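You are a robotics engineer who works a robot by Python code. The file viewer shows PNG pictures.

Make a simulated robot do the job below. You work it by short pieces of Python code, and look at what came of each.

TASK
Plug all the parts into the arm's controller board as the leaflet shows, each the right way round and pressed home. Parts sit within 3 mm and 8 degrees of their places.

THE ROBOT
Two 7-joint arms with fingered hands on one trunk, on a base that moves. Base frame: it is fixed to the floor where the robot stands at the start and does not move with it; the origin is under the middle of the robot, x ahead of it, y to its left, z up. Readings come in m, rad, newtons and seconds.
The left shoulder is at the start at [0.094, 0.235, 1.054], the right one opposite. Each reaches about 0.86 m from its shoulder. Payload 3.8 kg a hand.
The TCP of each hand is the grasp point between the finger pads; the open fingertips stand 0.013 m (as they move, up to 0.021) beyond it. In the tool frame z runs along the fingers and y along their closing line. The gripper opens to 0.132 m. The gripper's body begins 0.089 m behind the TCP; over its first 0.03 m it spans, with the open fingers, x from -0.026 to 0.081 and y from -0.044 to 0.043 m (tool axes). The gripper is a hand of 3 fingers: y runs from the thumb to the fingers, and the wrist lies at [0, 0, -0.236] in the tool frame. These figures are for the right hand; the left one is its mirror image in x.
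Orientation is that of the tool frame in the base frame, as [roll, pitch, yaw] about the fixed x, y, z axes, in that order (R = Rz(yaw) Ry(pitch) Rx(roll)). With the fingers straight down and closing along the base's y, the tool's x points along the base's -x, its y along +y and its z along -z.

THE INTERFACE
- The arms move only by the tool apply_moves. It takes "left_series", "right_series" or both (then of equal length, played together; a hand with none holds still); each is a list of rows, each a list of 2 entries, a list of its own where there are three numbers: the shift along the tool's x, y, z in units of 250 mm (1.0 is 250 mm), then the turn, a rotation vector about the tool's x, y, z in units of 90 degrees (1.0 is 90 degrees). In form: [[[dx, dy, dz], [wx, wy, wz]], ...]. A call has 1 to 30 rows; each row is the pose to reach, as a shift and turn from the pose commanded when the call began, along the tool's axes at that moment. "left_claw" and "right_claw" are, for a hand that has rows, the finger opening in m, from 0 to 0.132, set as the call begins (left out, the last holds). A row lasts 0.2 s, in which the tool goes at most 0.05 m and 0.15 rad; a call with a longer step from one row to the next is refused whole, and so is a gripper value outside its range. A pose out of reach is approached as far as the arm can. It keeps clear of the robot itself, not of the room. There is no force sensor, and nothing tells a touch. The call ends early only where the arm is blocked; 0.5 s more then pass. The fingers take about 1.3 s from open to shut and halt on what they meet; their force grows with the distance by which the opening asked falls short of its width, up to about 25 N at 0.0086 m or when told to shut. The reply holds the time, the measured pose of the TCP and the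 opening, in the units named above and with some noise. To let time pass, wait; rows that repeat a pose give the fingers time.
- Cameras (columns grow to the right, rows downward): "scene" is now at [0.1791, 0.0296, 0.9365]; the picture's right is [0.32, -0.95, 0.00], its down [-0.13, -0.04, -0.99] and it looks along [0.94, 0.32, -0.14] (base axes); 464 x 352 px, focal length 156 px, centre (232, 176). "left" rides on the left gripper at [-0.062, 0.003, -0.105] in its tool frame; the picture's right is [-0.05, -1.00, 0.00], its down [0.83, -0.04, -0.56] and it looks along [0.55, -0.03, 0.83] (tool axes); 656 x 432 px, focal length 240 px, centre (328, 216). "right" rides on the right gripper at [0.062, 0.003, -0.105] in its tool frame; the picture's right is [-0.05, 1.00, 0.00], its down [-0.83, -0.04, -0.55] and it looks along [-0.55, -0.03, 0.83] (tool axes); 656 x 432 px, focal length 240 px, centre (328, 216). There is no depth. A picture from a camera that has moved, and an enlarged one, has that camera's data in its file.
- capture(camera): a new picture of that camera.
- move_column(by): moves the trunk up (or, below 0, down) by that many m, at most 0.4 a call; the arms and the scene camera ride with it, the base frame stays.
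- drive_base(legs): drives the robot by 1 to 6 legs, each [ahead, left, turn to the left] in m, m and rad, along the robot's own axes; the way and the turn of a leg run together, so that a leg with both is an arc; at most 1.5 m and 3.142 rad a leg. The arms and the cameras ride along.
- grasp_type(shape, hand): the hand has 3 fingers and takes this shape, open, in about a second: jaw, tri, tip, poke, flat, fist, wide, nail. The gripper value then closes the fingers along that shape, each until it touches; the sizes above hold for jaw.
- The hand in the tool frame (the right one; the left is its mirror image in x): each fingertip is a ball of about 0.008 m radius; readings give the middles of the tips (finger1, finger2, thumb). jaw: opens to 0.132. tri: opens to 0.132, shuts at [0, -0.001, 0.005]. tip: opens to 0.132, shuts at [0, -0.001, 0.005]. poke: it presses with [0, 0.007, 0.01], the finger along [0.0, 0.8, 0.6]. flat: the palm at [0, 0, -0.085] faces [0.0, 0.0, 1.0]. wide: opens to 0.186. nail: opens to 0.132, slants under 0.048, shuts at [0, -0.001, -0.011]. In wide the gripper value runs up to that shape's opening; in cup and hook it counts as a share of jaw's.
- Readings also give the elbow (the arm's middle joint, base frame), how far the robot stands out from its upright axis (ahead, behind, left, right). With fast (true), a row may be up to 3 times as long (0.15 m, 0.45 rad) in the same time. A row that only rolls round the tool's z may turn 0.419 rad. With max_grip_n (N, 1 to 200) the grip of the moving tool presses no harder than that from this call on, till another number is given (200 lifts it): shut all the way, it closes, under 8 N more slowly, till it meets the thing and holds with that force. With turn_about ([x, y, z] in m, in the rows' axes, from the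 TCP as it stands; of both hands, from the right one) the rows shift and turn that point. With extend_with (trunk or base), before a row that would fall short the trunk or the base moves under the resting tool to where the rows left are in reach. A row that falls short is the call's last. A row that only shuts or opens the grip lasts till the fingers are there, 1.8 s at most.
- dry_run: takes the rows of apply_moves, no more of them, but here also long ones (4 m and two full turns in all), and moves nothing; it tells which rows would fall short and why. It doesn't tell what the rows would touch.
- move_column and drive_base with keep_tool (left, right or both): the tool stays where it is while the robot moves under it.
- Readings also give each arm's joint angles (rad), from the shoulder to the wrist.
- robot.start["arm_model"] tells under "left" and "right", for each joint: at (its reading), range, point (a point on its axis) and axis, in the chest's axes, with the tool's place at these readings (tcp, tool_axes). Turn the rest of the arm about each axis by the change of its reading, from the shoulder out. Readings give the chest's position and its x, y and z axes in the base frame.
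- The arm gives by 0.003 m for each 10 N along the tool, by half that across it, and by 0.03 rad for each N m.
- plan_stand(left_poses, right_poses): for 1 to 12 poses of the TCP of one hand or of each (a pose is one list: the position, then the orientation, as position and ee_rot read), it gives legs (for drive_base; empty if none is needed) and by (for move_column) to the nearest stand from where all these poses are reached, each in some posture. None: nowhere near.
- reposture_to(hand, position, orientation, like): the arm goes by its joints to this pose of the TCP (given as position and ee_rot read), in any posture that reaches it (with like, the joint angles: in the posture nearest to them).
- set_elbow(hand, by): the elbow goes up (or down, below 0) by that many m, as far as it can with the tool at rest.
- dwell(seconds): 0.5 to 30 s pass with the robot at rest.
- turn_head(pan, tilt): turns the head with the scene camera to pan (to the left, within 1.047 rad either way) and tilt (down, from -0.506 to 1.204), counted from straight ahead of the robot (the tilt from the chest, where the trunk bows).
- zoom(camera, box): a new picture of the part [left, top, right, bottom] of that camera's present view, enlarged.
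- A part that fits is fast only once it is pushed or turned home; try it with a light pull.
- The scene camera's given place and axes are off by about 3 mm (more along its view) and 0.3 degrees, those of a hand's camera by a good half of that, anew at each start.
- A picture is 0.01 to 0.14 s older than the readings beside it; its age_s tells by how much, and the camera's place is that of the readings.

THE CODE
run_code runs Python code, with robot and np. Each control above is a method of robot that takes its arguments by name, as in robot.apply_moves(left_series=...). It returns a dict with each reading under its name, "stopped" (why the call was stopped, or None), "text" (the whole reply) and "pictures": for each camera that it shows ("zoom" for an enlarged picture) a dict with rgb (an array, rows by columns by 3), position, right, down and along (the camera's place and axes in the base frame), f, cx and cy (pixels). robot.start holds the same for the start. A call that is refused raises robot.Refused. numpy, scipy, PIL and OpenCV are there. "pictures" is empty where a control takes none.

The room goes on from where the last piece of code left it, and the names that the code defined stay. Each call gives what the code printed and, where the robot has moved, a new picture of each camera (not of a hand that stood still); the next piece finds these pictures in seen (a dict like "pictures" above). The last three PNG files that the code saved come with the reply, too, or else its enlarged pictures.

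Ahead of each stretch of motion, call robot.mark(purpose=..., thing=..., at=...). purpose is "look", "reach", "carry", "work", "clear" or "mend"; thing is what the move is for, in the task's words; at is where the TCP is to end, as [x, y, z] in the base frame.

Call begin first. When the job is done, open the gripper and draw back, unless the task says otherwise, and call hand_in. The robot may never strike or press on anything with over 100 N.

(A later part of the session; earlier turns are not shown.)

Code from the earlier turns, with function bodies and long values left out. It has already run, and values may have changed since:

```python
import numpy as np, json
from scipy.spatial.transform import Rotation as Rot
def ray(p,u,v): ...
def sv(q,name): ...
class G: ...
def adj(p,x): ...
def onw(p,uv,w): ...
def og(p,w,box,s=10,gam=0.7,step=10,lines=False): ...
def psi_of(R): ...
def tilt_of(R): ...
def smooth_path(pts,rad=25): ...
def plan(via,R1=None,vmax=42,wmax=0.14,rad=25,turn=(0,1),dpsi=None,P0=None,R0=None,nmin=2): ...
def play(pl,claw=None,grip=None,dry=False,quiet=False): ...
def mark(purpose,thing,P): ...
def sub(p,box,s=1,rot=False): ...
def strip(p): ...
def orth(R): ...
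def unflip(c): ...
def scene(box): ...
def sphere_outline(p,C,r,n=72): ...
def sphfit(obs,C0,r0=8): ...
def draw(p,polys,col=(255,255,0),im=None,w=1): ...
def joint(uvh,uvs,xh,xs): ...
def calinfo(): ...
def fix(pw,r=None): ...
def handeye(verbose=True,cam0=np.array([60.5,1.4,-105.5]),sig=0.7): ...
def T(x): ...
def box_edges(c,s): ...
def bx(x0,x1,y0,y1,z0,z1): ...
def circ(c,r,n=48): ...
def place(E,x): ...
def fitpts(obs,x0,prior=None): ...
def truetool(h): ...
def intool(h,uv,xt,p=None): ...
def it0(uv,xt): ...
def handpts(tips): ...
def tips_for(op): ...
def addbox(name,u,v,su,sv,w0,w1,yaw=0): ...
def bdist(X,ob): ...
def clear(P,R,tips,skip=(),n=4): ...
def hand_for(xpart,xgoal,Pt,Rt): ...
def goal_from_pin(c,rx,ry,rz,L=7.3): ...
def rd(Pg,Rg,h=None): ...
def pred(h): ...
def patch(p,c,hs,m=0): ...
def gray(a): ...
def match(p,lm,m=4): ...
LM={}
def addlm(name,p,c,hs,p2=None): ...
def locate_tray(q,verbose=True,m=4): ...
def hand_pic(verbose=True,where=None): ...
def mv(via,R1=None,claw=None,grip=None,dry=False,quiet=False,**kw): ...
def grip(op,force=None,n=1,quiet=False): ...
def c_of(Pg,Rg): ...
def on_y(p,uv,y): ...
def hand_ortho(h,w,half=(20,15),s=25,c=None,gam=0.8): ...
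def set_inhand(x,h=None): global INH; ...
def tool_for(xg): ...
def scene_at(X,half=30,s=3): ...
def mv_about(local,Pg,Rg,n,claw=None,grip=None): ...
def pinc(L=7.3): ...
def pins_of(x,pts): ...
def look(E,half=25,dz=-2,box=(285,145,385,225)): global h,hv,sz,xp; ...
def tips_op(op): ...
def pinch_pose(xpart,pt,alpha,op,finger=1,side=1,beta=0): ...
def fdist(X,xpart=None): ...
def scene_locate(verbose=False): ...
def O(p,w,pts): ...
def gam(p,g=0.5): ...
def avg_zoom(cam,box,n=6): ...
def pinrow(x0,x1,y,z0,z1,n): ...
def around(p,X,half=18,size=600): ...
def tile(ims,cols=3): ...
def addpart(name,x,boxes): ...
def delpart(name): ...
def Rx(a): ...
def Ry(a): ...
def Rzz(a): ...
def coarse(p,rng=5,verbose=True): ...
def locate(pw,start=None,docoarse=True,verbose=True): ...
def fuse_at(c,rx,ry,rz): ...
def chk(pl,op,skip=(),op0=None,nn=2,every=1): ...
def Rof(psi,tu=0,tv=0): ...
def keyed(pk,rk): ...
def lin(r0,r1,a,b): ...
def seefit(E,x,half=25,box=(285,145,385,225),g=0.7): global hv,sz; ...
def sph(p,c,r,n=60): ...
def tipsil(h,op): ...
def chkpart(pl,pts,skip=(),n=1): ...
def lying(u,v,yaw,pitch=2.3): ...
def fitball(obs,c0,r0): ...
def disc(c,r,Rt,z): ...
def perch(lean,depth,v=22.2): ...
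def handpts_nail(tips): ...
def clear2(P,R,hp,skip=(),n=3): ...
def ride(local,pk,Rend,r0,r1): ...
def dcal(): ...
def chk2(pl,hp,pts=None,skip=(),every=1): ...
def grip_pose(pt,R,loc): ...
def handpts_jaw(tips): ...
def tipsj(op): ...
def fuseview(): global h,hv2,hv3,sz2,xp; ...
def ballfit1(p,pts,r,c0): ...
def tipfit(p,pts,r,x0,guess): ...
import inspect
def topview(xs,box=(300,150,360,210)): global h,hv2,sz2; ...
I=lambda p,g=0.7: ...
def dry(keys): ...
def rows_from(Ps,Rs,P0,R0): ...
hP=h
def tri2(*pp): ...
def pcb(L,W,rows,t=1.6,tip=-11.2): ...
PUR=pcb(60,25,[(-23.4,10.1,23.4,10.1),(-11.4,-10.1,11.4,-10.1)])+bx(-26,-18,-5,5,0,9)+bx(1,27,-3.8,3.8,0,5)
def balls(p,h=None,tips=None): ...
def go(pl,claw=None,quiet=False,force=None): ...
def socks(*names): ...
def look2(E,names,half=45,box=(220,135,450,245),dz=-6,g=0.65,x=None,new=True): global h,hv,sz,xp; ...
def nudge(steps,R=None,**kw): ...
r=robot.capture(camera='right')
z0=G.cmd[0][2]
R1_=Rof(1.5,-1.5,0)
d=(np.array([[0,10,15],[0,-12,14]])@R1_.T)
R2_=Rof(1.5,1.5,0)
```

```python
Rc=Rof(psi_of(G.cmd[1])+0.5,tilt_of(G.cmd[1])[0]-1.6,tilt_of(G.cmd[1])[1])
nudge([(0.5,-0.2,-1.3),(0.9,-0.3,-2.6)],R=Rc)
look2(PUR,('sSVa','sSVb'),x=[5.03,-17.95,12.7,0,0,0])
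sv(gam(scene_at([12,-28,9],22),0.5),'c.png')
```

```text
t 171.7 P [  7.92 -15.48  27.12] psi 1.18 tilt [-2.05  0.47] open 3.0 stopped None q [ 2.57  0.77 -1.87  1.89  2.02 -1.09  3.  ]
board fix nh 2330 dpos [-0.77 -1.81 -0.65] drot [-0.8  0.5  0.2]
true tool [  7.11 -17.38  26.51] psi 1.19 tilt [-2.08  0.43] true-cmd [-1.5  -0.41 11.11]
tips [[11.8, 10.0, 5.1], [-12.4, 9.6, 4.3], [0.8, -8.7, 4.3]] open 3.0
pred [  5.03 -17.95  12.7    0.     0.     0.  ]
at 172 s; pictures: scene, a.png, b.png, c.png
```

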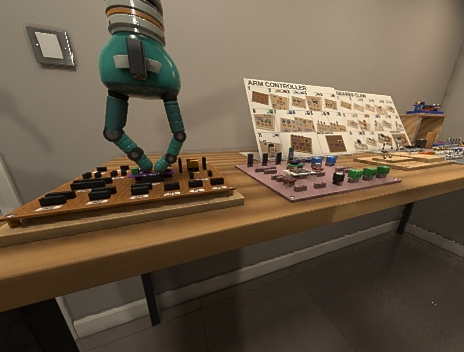

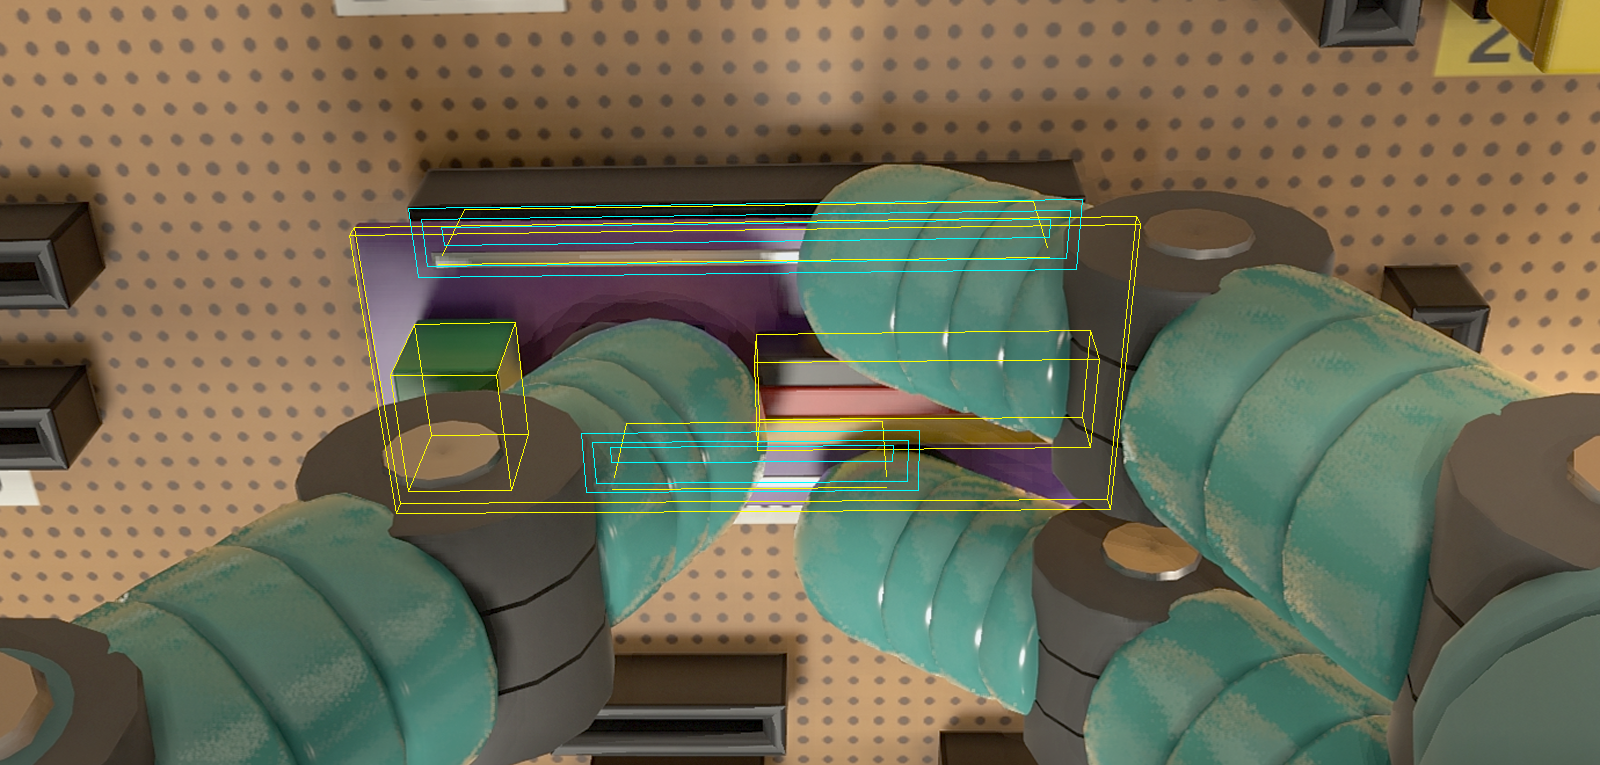

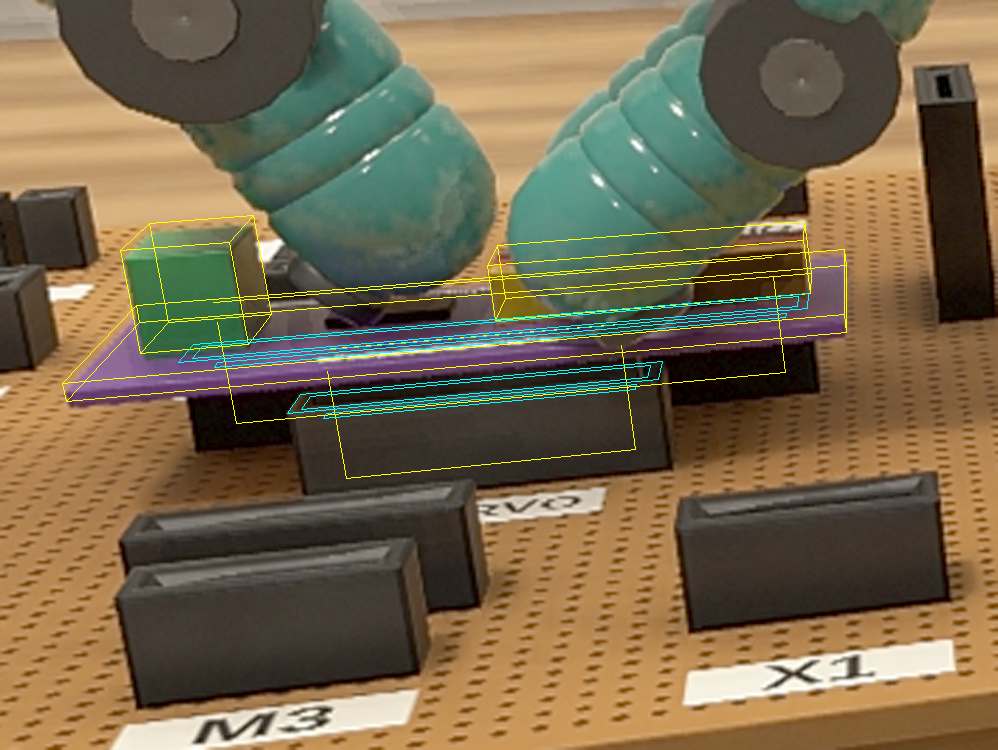

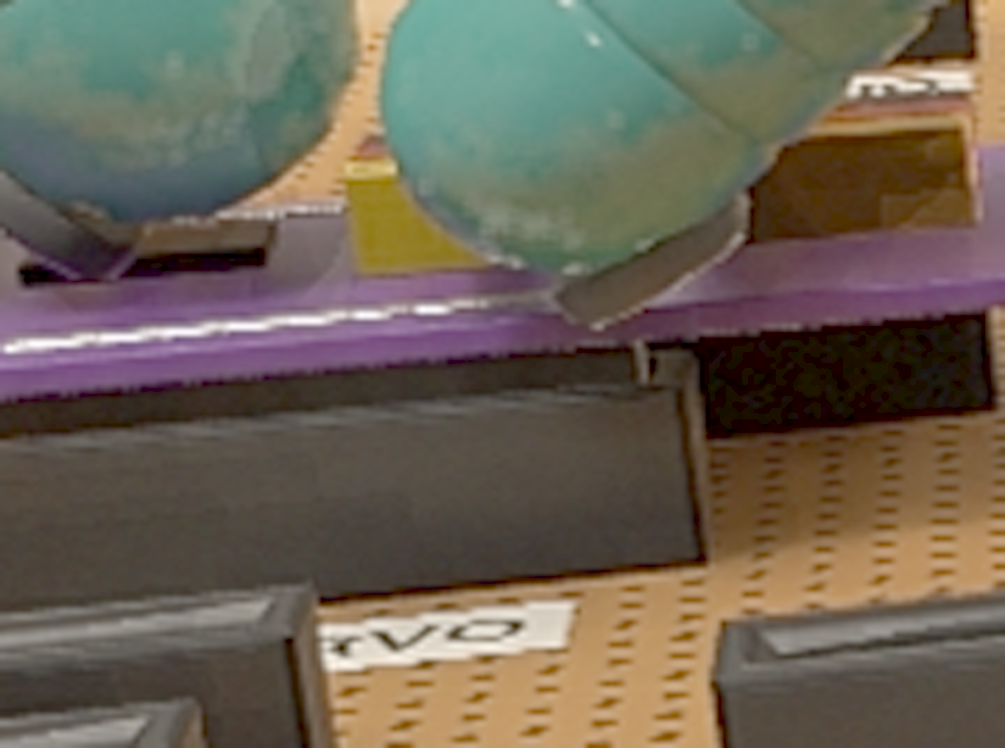

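```python
addpart('pur',[5.03,-17.95,12.4,0,0,0],[(-30,30,-12.5,12.5,-4,0),(-26,-18,-5,5,0,9),(1,27,-3.8,3.8,0,5)])
P0,R0=G.cmd;Pu=np.array([5.2,-17.3,40.])
pl=keyed([(1,P0+[-0.5,0,8]),(2,[6.5,-17.2,33]),(3,Pu)],[(1,1.5,-1.5,0),(3,2,0,0)])
mark('clear','purple servo board',Pu);go(pl,quiet=True)
def roll(psi1,n):
    "pure roll rows from the commanded pose"
    P0,R0=G.cmd;p0=psi_of(R0);d=psi1-p0;d-=360*np.round((d-np.clip(d,-200,200))/360) if abs(d)>200 else 0
    st=np.r_[0.6,np.ones(n-2),0.6] if n>2 else np.ones(n);f=np.cumsum(st)/st.sum()
    return [P0]*n,[R0@Rot.from_euler('z',-np.radians(d*x)).as_matrix() for x in f]
Ps,Rs=roll(90,5);print([round(psi_of(R),1) for R in Rs])
zg=12.4-0.3+4.6-2.0
Ps=Ps+[np.r_[Pu[:2],z] for z in (33,22,zg+1.5,zg)];Rs=Rs+[Rs[-1]]*4
pl=(np.array(Ps),Rs,*G.cmd);chk2(pl,handpts_jaw(tipsj(34)),None)
mark('work','purple servo board',[5,-18,16.7]);go(pl,claw=34)
look2(PUR,('sSVa','sSVb'),x=[5.03,-17.95,12.4,0,0,0],box=(270,120,400,260))
```

```text
rows 3 max step 9.7 mm 0.014 rad
[np.float64(14.6), np.float64(35.5), np.float64(56.5), np.float64(77.4), np.float64(90.0)]
0 [  3.7 -17.7  51.1] [(16.4, 'pur.1', 'thn'), (19.2, 'pur.2', 'f2n')] 
1 [  3.7 -17.7  51.1] [(18.8, 'pur.1', 'th'), (19.3, 'pur.2', 'f2n')] 
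2 [  3.7 -17.7  51.1] [(21.6, 'sdispL', 'f2n'), (21.8, 'pur.1', 'th')] 
3 [  3.7 -17.7  51.1] [(22.9, 'sdispL', 'f2n'), (25.6, 'pur.1', 'th')] 
4 [  3.7 -17.7  51.1] [(24.5, 'pur.1', 'f1'), (27.4, 'sdispL', 'f2n')] 
5 [  3.7 -17.7  44.1] [(19.5, 'pur.1', 'f1'), (21.8, 'pur.0', 'f1')] 
6 [  3.7 -17.7  33.1] [(12.4, 'pur.0', 'f1'), (12.4, 'sM2a', 'thn')] 
7 [  3.7 -17.7  27.3] [(8.0, 'sM2a', 'thn'), (8.2, 'pur.0', 'th')] 
8 [  3.7 -17.7  25.8] [(7.1, 'sM2a', 'thn'), (7.3, 'pur.0', 'th')] 
t 174.8 P [  6.15 -17.52  17.02] psi 89.97 tilt [-0.17 -0.21] open 34.0 stopped None q [ 2.4   0.77 -1.67  1.87  1.89 -1.27  1.53]
board fix nh 2128 dpos [-0.57 -0.49 -0.58] drot [-1.2 -1.3  2.4]
true tool [  5.72 -17.99  16.52] psi 90.10 tilt [-0.1  -0.27] true-cmd [ 0.52 -0.69  1.82]
tips [[11.4, 25.0, 4.9], [-12.5, 25.1, 5.8], [-0.8, -26.0, 3.9]] open 34.0
pred [  5.03 -17.95  12.4    0.     0.     0.  ]
at 175 s; pictures: scene, right, a.png, b.png
```

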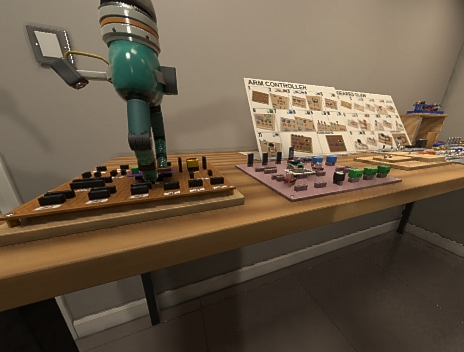

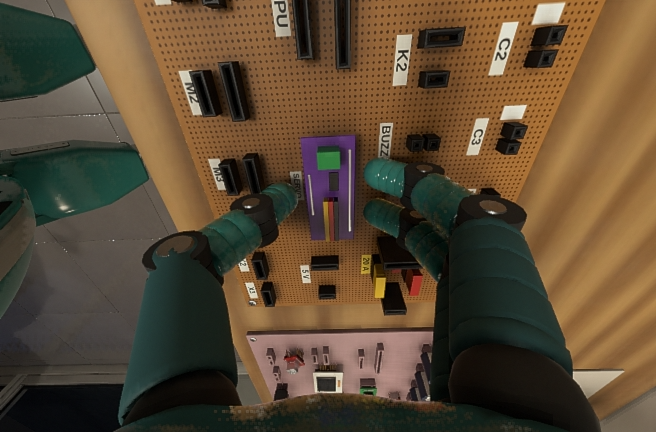

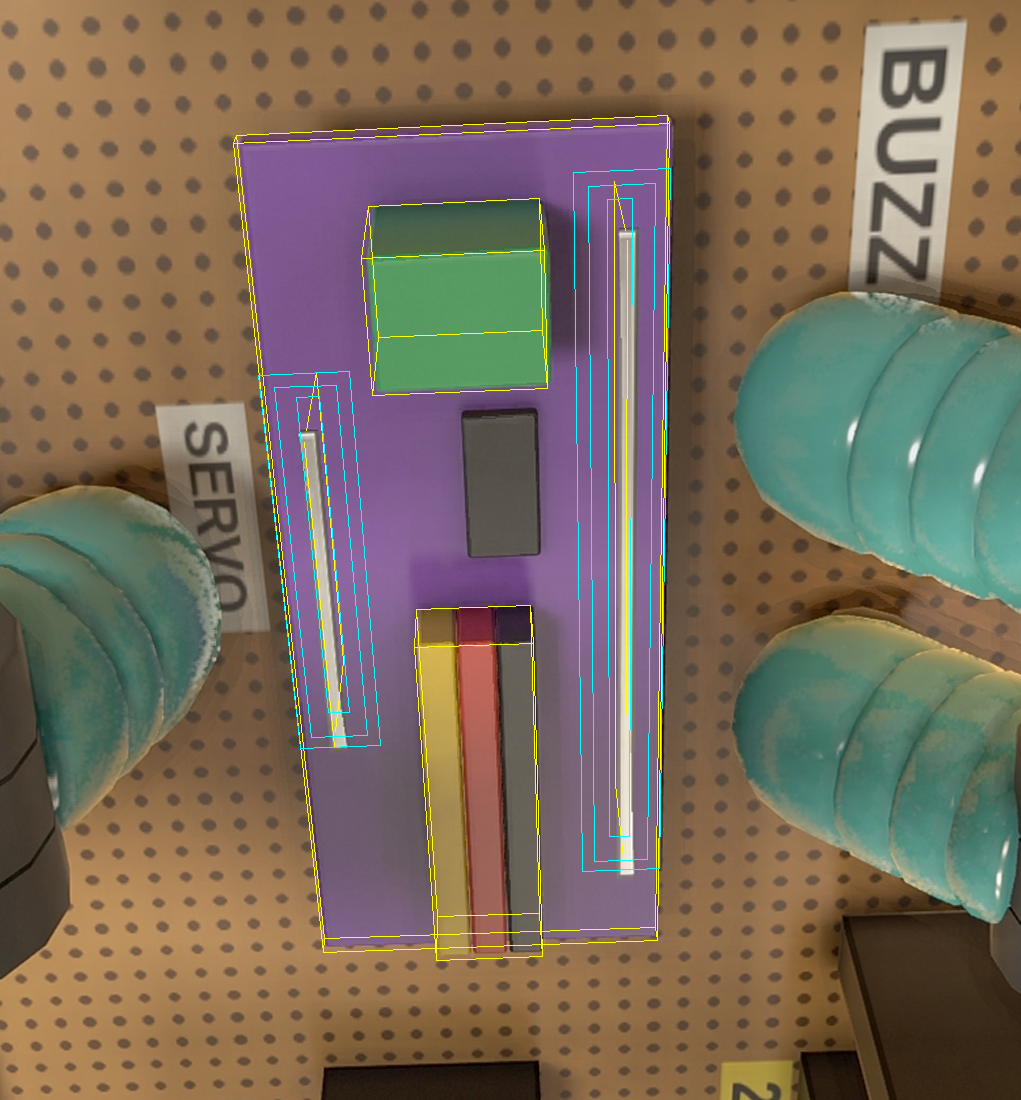

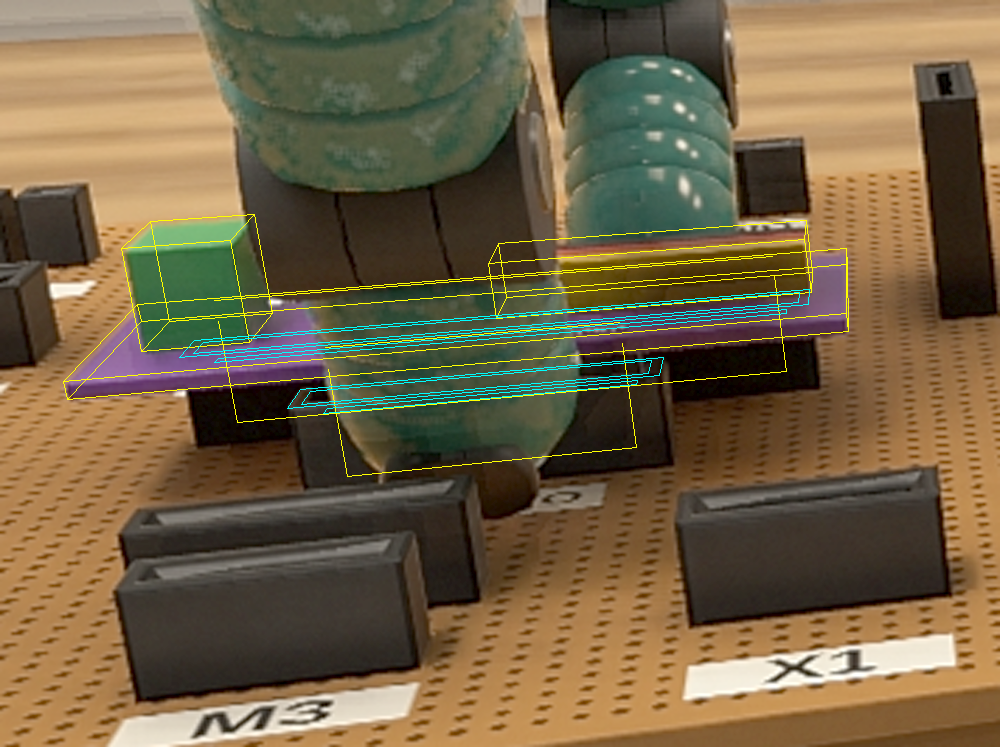

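```python
nudge([(0,0,0)]*4+[(0,0,1.5),(0,0,3)],claw=16,force=7)
look2(PUR,('sSVa','sSVb'),x=[5.03,-17.95,12.4,0,0,0],box=(270,120,400,260))
```

```text
t 177.1 P [  4.81 -16.23  18.52] psi 89.97 tilt [-0.11 -0.32] open 21.0 stopped None q [ 2.4   0.77 -1.67  1.87  1.9  -1.27  1.52]
board fix nh 2073 dpos [ 0.98 -1.72  0.61] drot [-0.2  0.2  0.7]
true tool [  5.77 -17.92  19.12] psi 90.01 tilt [-0.12 -0.33] true-cmd [ 0.57 -0.62  1.42]
tips [[11.7, 18.4, 5.2], [-12.4, 18.8, 4.9], [-0.3, -19.6, 3.8]] open 21.0
pred [  5.03 -17.95  12.4    0.     0.     0.  ]
at 177 s; pictures: scene, right, a.png, b.png
```

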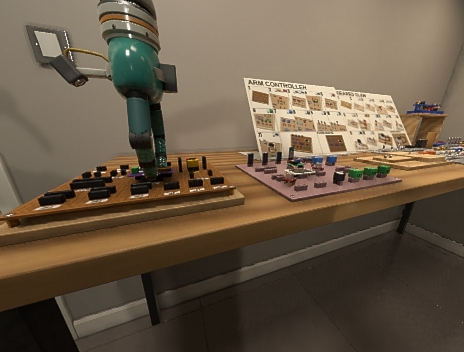

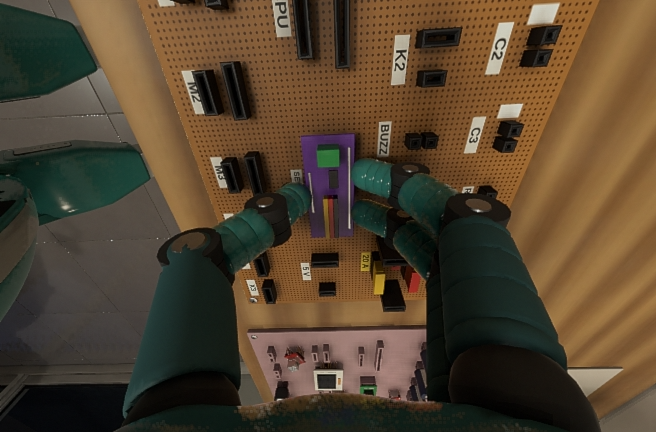

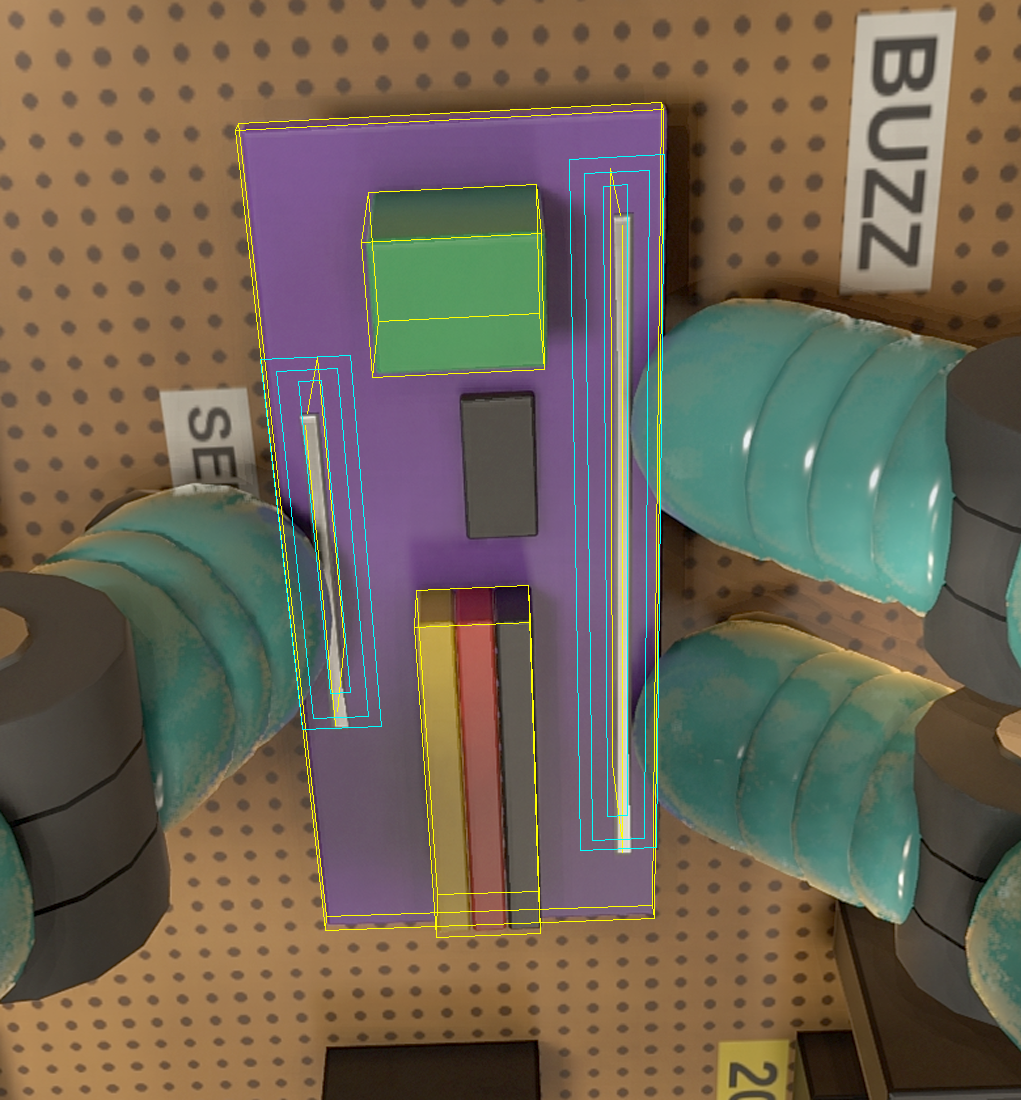

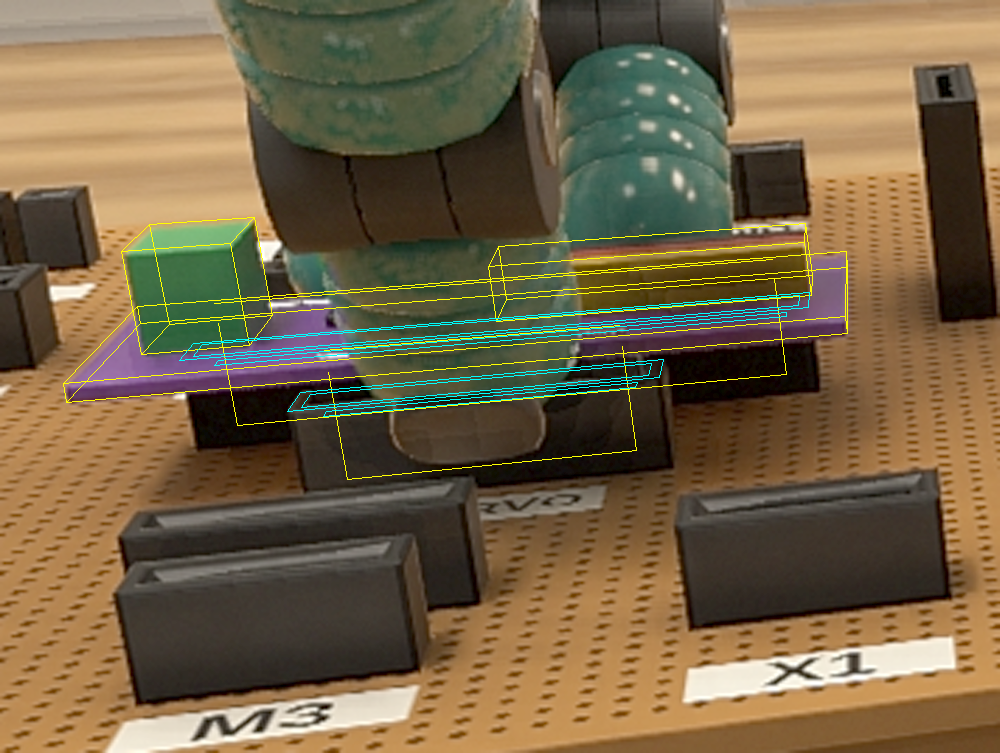

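```python
hn=sub(hP,(295,270,445,350),1500/150/6,True)
def onv(p,uv,v):
    o,d=ray(p,*uv);return o+d*(v-o[1])/d[1]
def onu(p,uv,u):
    o,d=ray(p,*uv);return o+d*(u-o[0])/d[0]
for nm,a in [('bl',(771,427)),('fl',(783,556)),('fr',(1288,510)),('usbb1',(1187,473)),('usbb2',(1283,466))]: print(nm,onw(hn,a,-7.4).round(2))
for nm,a in [('h1',(773,372)),('h2',(840,370)),('h3',(1313,377)),('h4',(1332,478))]: print(nm,onw(hn,a,-10.0).round(2))
for nm,a in [('rt1',(130,86)),('rt2',(335,69)),('rb1',(283,452)),('rb2',(459,440))]: print(nm,onv(hn,a,76.5).round(2))
for nm,a in [('c1',(207,246)),('c2',(352,236)),('c3',(275,418)),('c4',(413,406))]: print(nm,onv(hn,a,73.5).round(2))
addbox('hSL',378,77.3,6,22.7,-18.1,-9.6);addbox('hSR',422,77.3,6,14.8,-18.1,-9.6);addbox('radio',340.6,76.3,16.5,5,-18.1,33)
xn=np.array([398.1,70.3,-7.4,0,0,184.4]);addpart('nano',xn,[(-22,22,-9,9,-11,0)])
for u in (398,399,400,401):
  for op in (18,26):
    Rg=Rof(94.4,0,0);Pg=grip_pose([u,70.3+(u-398.1)*0.077,-7.4+1.0],Rg,[0,-0.3,4.6]);print(u,op,clear2(Pg,Rg,handpts_jaw(tipsj(op)),('nano.0',),4))
sv(gam(hn,0.7),'a.png')
```

```text
bl [[375.45  77.44  -7.4 ]]
fl [[377.    59.61  -7.4 ]]
fr [[420.59  62.87  -7.4 ]]
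usbb1 [[412.18  68.51  -7.4 ]]
usbb2 [[420.69  68.92  -7.4 ]]
h1 [[374.91  89.36 -10.  ]]
h2 [[381.14  89.25 -10.  ]]
h3 [[425.02  85.28 -10.  ]]
h4 [[425.32  70.44 -10.  ]]
rt1 [330.77  76.5   25.68]
rt2 [346.68  76.5   26.42]
rb1 [332.36  76.5   -7.24]
rb2 [347.98  76.5   -6.76]
c1 [333.3   73.5   14.18]
c2 [344.99  73.5   14.56]
c3 [333.8   73.5   -1.72]
c4 [345.75  73.5   -1.1 ]
398 18 [(-2.8, 'hSL', 'f1'), (1.6, 'tray', 'f1n'), (3.9, 'hSR', 'f2'), (8.1, 'rel1', 'thm')]
398 26 [(-2.7, 'hSL', 'f1'), (1.6, 'tray', 'f1n'), (5.9, 'hSR', 'f2'), (6.3, 'rel1', 'thd')]
399 18 [(-1.9, 'hSL', 'f1'), (1.6, 'tray', 'f1n'), (3.0, 'hSR', 'f2'), (7.8, 'rel1', 'thm')]
399 26 [(-1.9, 'hSL', 'f1'), (1.6, 'tray', 'f1n'), (5.1, 'hSR', 'f2'), (5.9, 'rel1', 'thd')]
400 18 [(-1.1, 'hSL', 'f1'), (1.6, 'tray', 'f1n'), (2.1, 'hSR', 'f2'), (7.5, 'rel1', 'thm')]
400 26 [(-1.0, 'hSL', 'f1'), (1.6, 'tray', 'f1n'), (4.4, 'hSR', 'f2'), (5.6, 'rel1', 'thd')]
401 18 [(-0.1, 'hSL', 'f1'), (1.3, 'hSR', 'f2'), (1.6, 'tray', 'f1n'), (7.3, 'rel1', 'thm')]
401 26 [(-0.2, 'hSL', 'f1'), (1.6, 'tray', 'f1n'), (3.8, 'hSR', 'f2'), (5.3, 'rel1', 'thd')]
at 177 s; pictures: a.png
```

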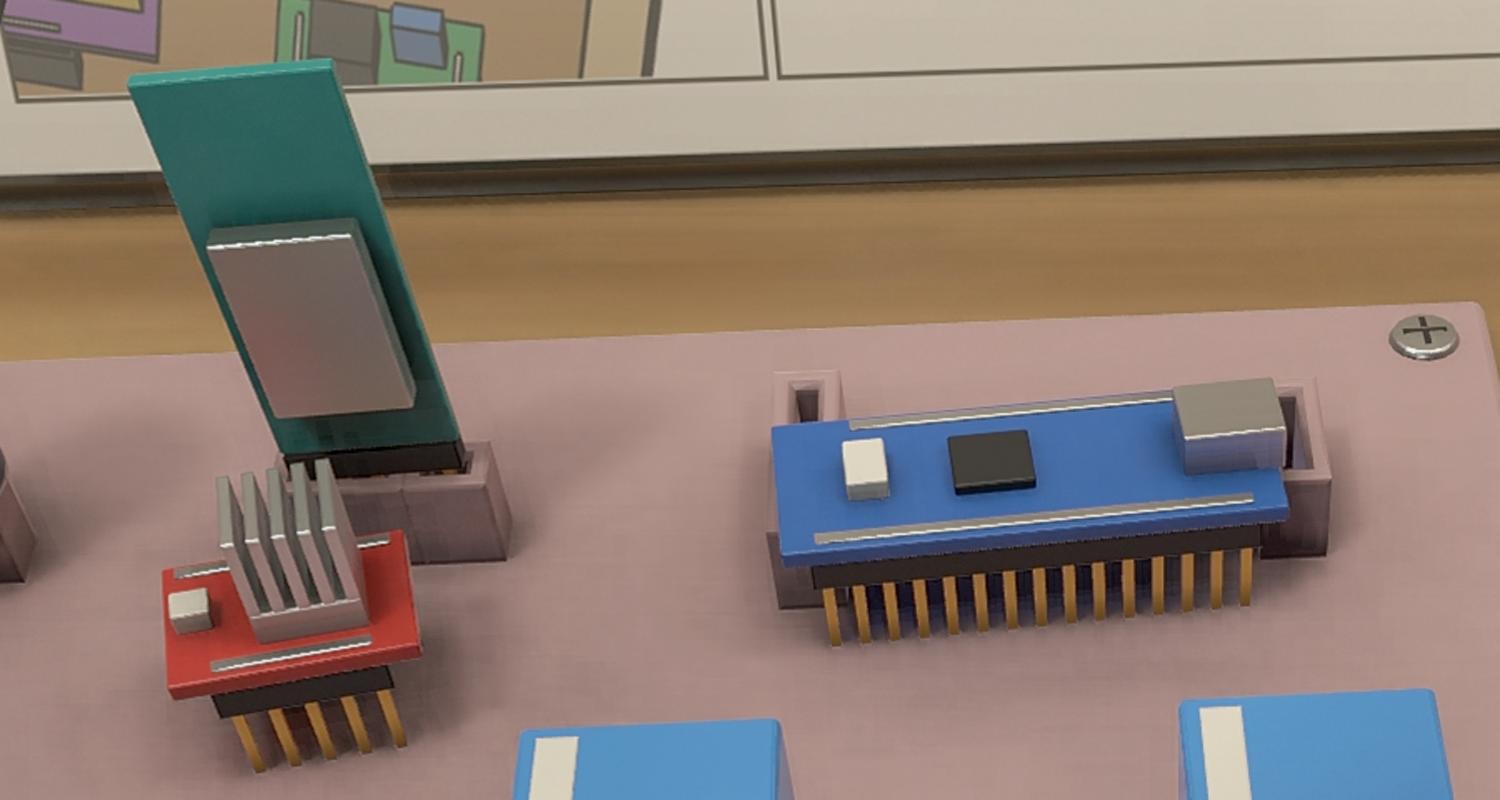

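```python
addbox('radio',340.6,76.3,16.5,5,-18.1,27)
P0=G.cmd[0];Pg=np.array([401.7,70.8,22.])
pl=keyed([(1,P0+[0,0,0.5]),(2,P0+[0,0,9]),(3,P0+[5,0,28]),(4,[28,-17,58]),(6,[110,-12,64]),(11,[335,15,60]),(13,[392,56,52]),(14,[400,68,40]),(16,Pg-[0,0,0.7])],[(3,90,0,0),(12,94.4,0,0)])
print(robot.dry_run(right_series=rows_from(*pl))['text']);chk2(pl,handpts_jaw(tipsj(32)),None,every=2)
mark('reach','blue nano CPU',[401.7,70.6,-2]);go(pl,claw=32)
h=hand_pic();print((np.array(G.r['right_fingertips'])*1000).round(1).tolist())
hv=sub(h,(285,130,385,230),1200/100/6);sv(gam(hv,0.7),'a.png')
scene_locate();sz=scene_at([398,70,-5],45);sv(gam(sz,0.7),'b.png')
```

```text
rows 16 max step 48.6 mm 0.013 rad
every row is in reach
right fingertips at the last pose, as now bent (base frame): [[0.695, 0.027, 0.861], [0.692, 0.003, 0.861], [0.657, 0.018, 0.862]]
0 [  5.8 -17.9  19.6] [(3.8, 'pur.0', 'th'), (4.3, 'sM2a', 'thn')] 
2 [ 10.8 -17.9  47.1] [(19.3, 'sdispL', 'f2n'), (22.8, 'pur.1', 'f1')] 
4 [ 64.9 -15.8  63.7] [(25.9, 'sdispL', 'f1n'), (27.6, 'sdispR', 'f2n')] 
6 [155.8  -9.2  65.2] [(54.0, 'sdispR', 'f1n'), (58.4, 'board', 'f1n')] 
8 [252.5  -0.3  63.9] [(54.0, 'cap1', 'f2n'), (54.7, 'disp', 'thn')] 
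10 [335.6  14.4  61.4] [(35.9, 'radio', 'f2n'), (44.7, 'drv1.1', 'thn')] 
12 [392.6  55.4  53.4] [(28.8, 'radio', 'f1n'), (35.3, 'rel1', 'thn')] 
14 [401.8  69.5  29.4] [(17.8, 'rel1', 'thn'), (26.0, 'hSL', 'f1n')] 
15 [402.3  70.2  22.7] [(14.6, 'rel1', 'thn'), (20.0, 'hSL', 'f1n')] 
t 181.6 P [402.67  70.85  19.52] psi 94.49 tilt [-0.1  -0.21] open 30.6 stopped None q [ 2.23  1.61 -1.78  1.69  1.85 -1.4   0.41]
tray fix 1 adj [ 0.64 -2.07  0.59 -0.67 -0.35  0.02] res {} rms 0.01
true tool [403.34  68.7   20.13] psi 94.50 tilt [-0.08 -0.25] true-cmd [ 1.64 -2.1  -1.17]
[[12.0, 23.9, 5.8], [-11.9, 24.0, 4.9], [0.3, -24.9, 4.5]]
at 182 s; pictures: scene, right, a.png, b.png
```

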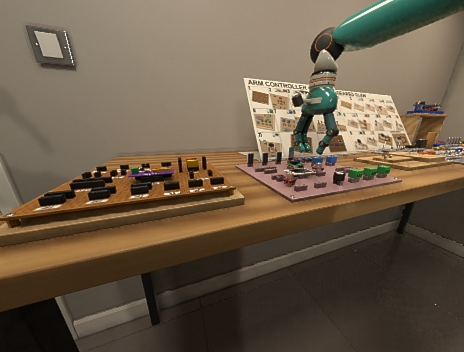

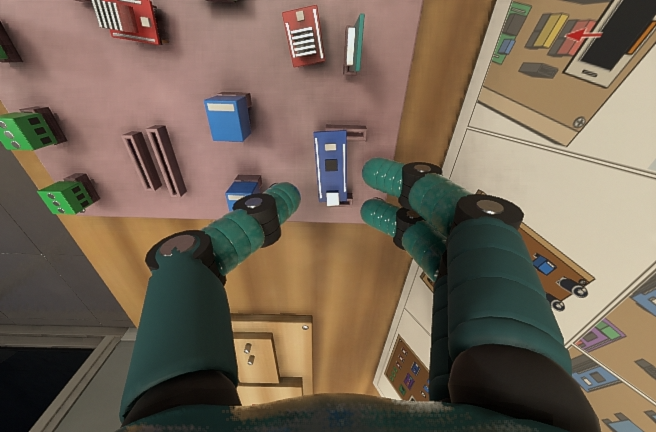

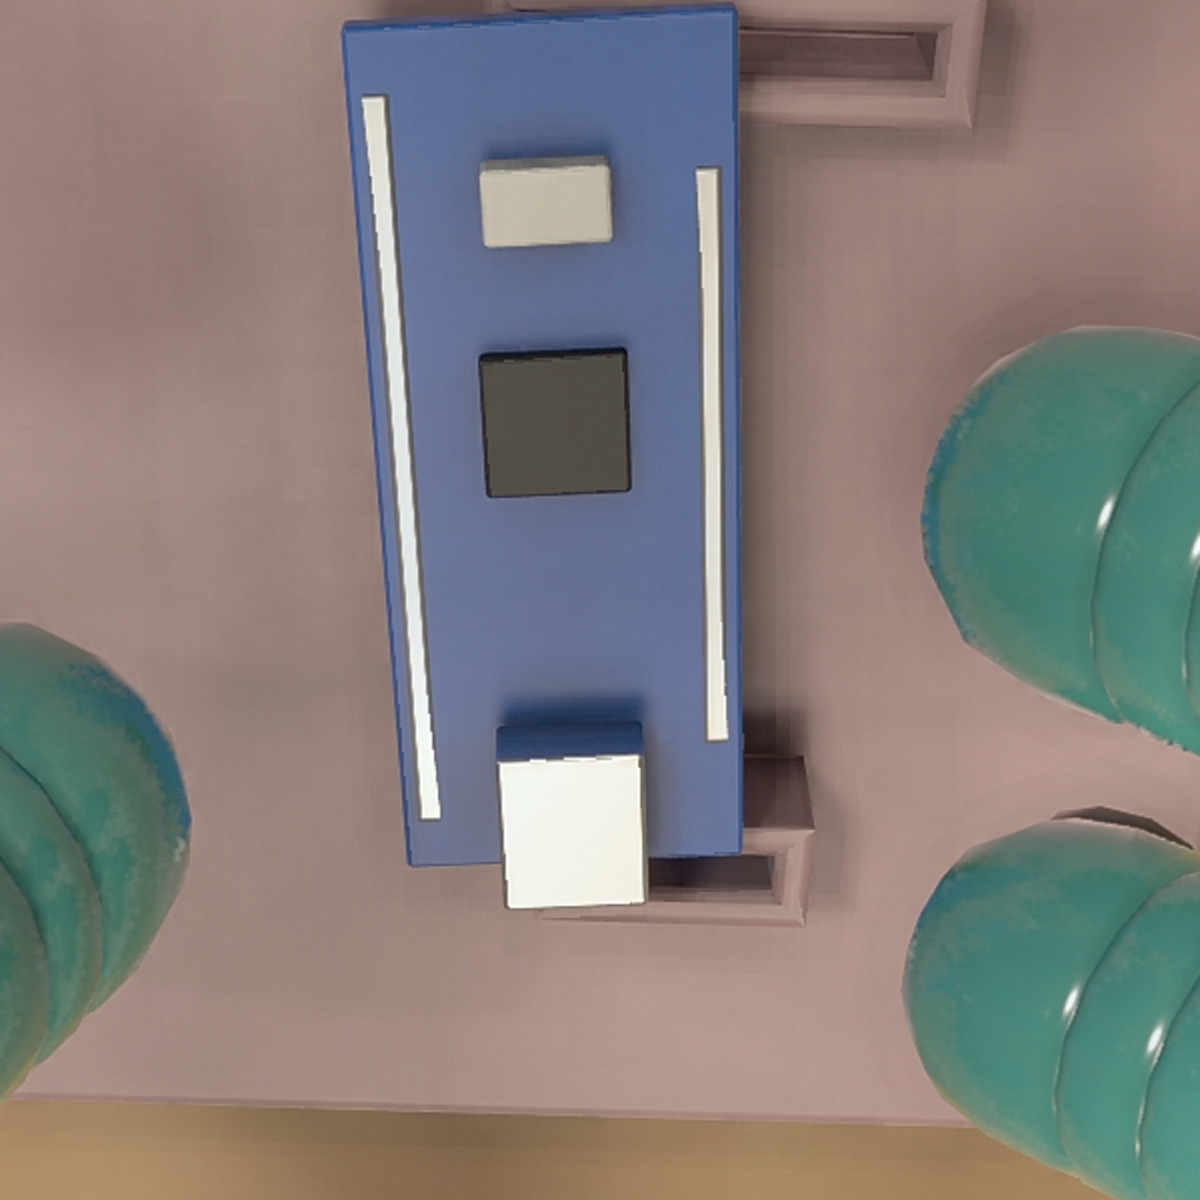

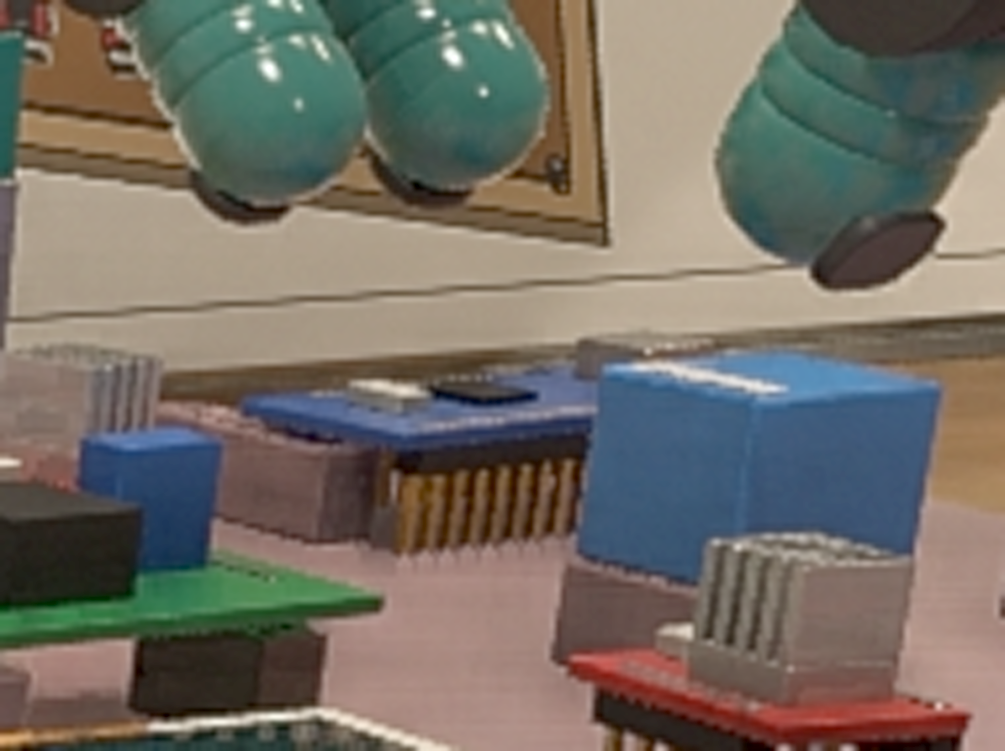

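```python
import types
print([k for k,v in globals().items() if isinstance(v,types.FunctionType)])
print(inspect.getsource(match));print({k:(v['c'].round(1).tolist(),{a:(b.shape if hasattr(b,'shape') else b) for a,b in v.items() if a!='c'}) for k,v in LM.items()})
og(h,-9.6,(300,-60,440,110),7).save('a.png');og(hP,-9.6,(300,-60,440,110),7).save('b.png')
```

```text
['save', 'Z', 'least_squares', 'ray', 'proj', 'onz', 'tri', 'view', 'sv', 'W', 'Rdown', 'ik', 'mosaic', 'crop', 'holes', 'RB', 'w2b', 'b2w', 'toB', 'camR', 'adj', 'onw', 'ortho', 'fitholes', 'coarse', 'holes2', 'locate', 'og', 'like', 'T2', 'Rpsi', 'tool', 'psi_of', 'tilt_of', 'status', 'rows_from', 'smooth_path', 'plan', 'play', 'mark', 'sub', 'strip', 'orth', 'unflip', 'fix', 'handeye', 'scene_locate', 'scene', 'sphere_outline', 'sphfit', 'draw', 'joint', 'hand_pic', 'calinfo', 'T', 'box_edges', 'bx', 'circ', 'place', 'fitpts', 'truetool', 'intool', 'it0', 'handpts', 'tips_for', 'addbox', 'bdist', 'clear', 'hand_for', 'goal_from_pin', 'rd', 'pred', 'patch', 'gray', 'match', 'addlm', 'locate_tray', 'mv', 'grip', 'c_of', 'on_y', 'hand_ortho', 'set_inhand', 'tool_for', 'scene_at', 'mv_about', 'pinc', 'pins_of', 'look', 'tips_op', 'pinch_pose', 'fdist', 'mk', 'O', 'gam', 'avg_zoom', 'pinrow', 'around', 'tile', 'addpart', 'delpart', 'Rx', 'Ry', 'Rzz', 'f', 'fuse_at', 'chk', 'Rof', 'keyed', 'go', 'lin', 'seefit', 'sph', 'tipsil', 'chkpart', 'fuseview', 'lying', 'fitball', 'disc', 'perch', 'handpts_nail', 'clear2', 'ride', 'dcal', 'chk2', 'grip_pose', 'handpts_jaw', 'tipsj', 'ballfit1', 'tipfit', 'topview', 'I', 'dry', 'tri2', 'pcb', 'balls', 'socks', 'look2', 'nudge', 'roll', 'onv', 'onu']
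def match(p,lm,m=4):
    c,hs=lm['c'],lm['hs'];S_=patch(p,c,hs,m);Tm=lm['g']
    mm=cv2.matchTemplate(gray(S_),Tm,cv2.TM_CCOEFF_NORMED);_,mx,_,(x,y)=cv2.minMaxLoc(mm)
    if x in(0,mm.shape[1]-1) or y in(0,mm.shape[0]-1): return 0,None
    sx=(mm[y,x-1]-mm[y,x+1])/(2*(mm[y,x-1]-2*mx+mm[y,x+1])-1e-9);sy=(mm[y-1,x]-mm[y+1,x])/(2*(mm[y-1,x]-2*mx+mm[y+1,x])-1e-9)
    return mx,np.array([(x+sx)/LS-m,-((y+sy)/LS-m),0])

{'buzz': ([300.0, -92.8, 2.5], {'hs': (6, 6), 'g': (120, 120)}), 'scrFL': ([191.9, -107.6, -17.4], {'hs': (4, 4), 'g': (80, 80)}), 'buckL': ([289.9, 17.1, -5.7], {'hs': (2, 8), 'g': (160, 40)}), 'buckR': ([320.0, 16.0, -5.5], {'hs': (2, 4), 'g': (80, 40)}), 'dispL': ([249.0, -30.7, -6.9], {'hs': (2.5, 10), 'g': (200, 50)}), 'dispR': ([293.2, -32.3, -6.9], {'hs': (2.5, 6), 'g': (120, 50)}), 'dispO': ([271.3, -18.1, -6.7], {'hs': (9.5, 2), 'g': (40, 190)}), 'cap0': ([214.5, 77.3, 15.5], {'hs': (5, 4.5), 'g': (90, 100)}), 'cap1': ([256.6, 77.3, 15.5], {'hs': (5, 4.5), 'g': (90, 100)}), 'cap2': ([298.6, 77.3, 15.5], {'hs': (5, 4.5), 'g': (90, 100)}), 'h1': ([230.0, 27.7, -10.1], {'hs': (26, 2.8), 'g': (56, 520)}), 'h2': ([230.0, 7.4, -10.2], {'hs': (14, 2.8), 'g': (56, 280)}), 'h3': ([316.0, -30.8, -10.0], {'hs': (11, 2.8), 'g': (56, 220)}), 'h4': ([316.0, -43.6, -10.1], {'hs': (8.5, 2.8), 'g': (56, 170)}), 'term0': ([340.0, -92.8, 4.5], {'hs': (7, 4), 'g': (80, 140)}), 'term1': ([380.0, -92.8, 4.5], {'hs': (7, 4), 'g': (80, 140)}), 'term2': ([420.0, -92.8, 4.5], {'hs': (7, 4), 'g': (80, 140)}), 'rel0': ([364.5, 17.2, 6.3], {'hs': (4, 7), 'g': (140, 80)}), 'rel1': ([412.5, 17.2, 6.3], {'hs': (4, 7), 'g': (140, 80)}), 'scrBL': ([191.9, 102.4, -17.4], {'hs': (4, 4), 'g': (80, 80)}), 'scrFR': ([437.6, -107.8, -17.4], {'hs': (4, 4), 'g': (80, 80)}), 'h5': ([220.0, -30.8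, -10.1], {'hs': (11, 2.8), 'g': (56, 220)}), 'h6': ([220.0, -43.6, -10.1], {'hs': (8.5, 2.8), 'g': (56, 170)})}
at 182 s; pictures: a.png, b.png
```

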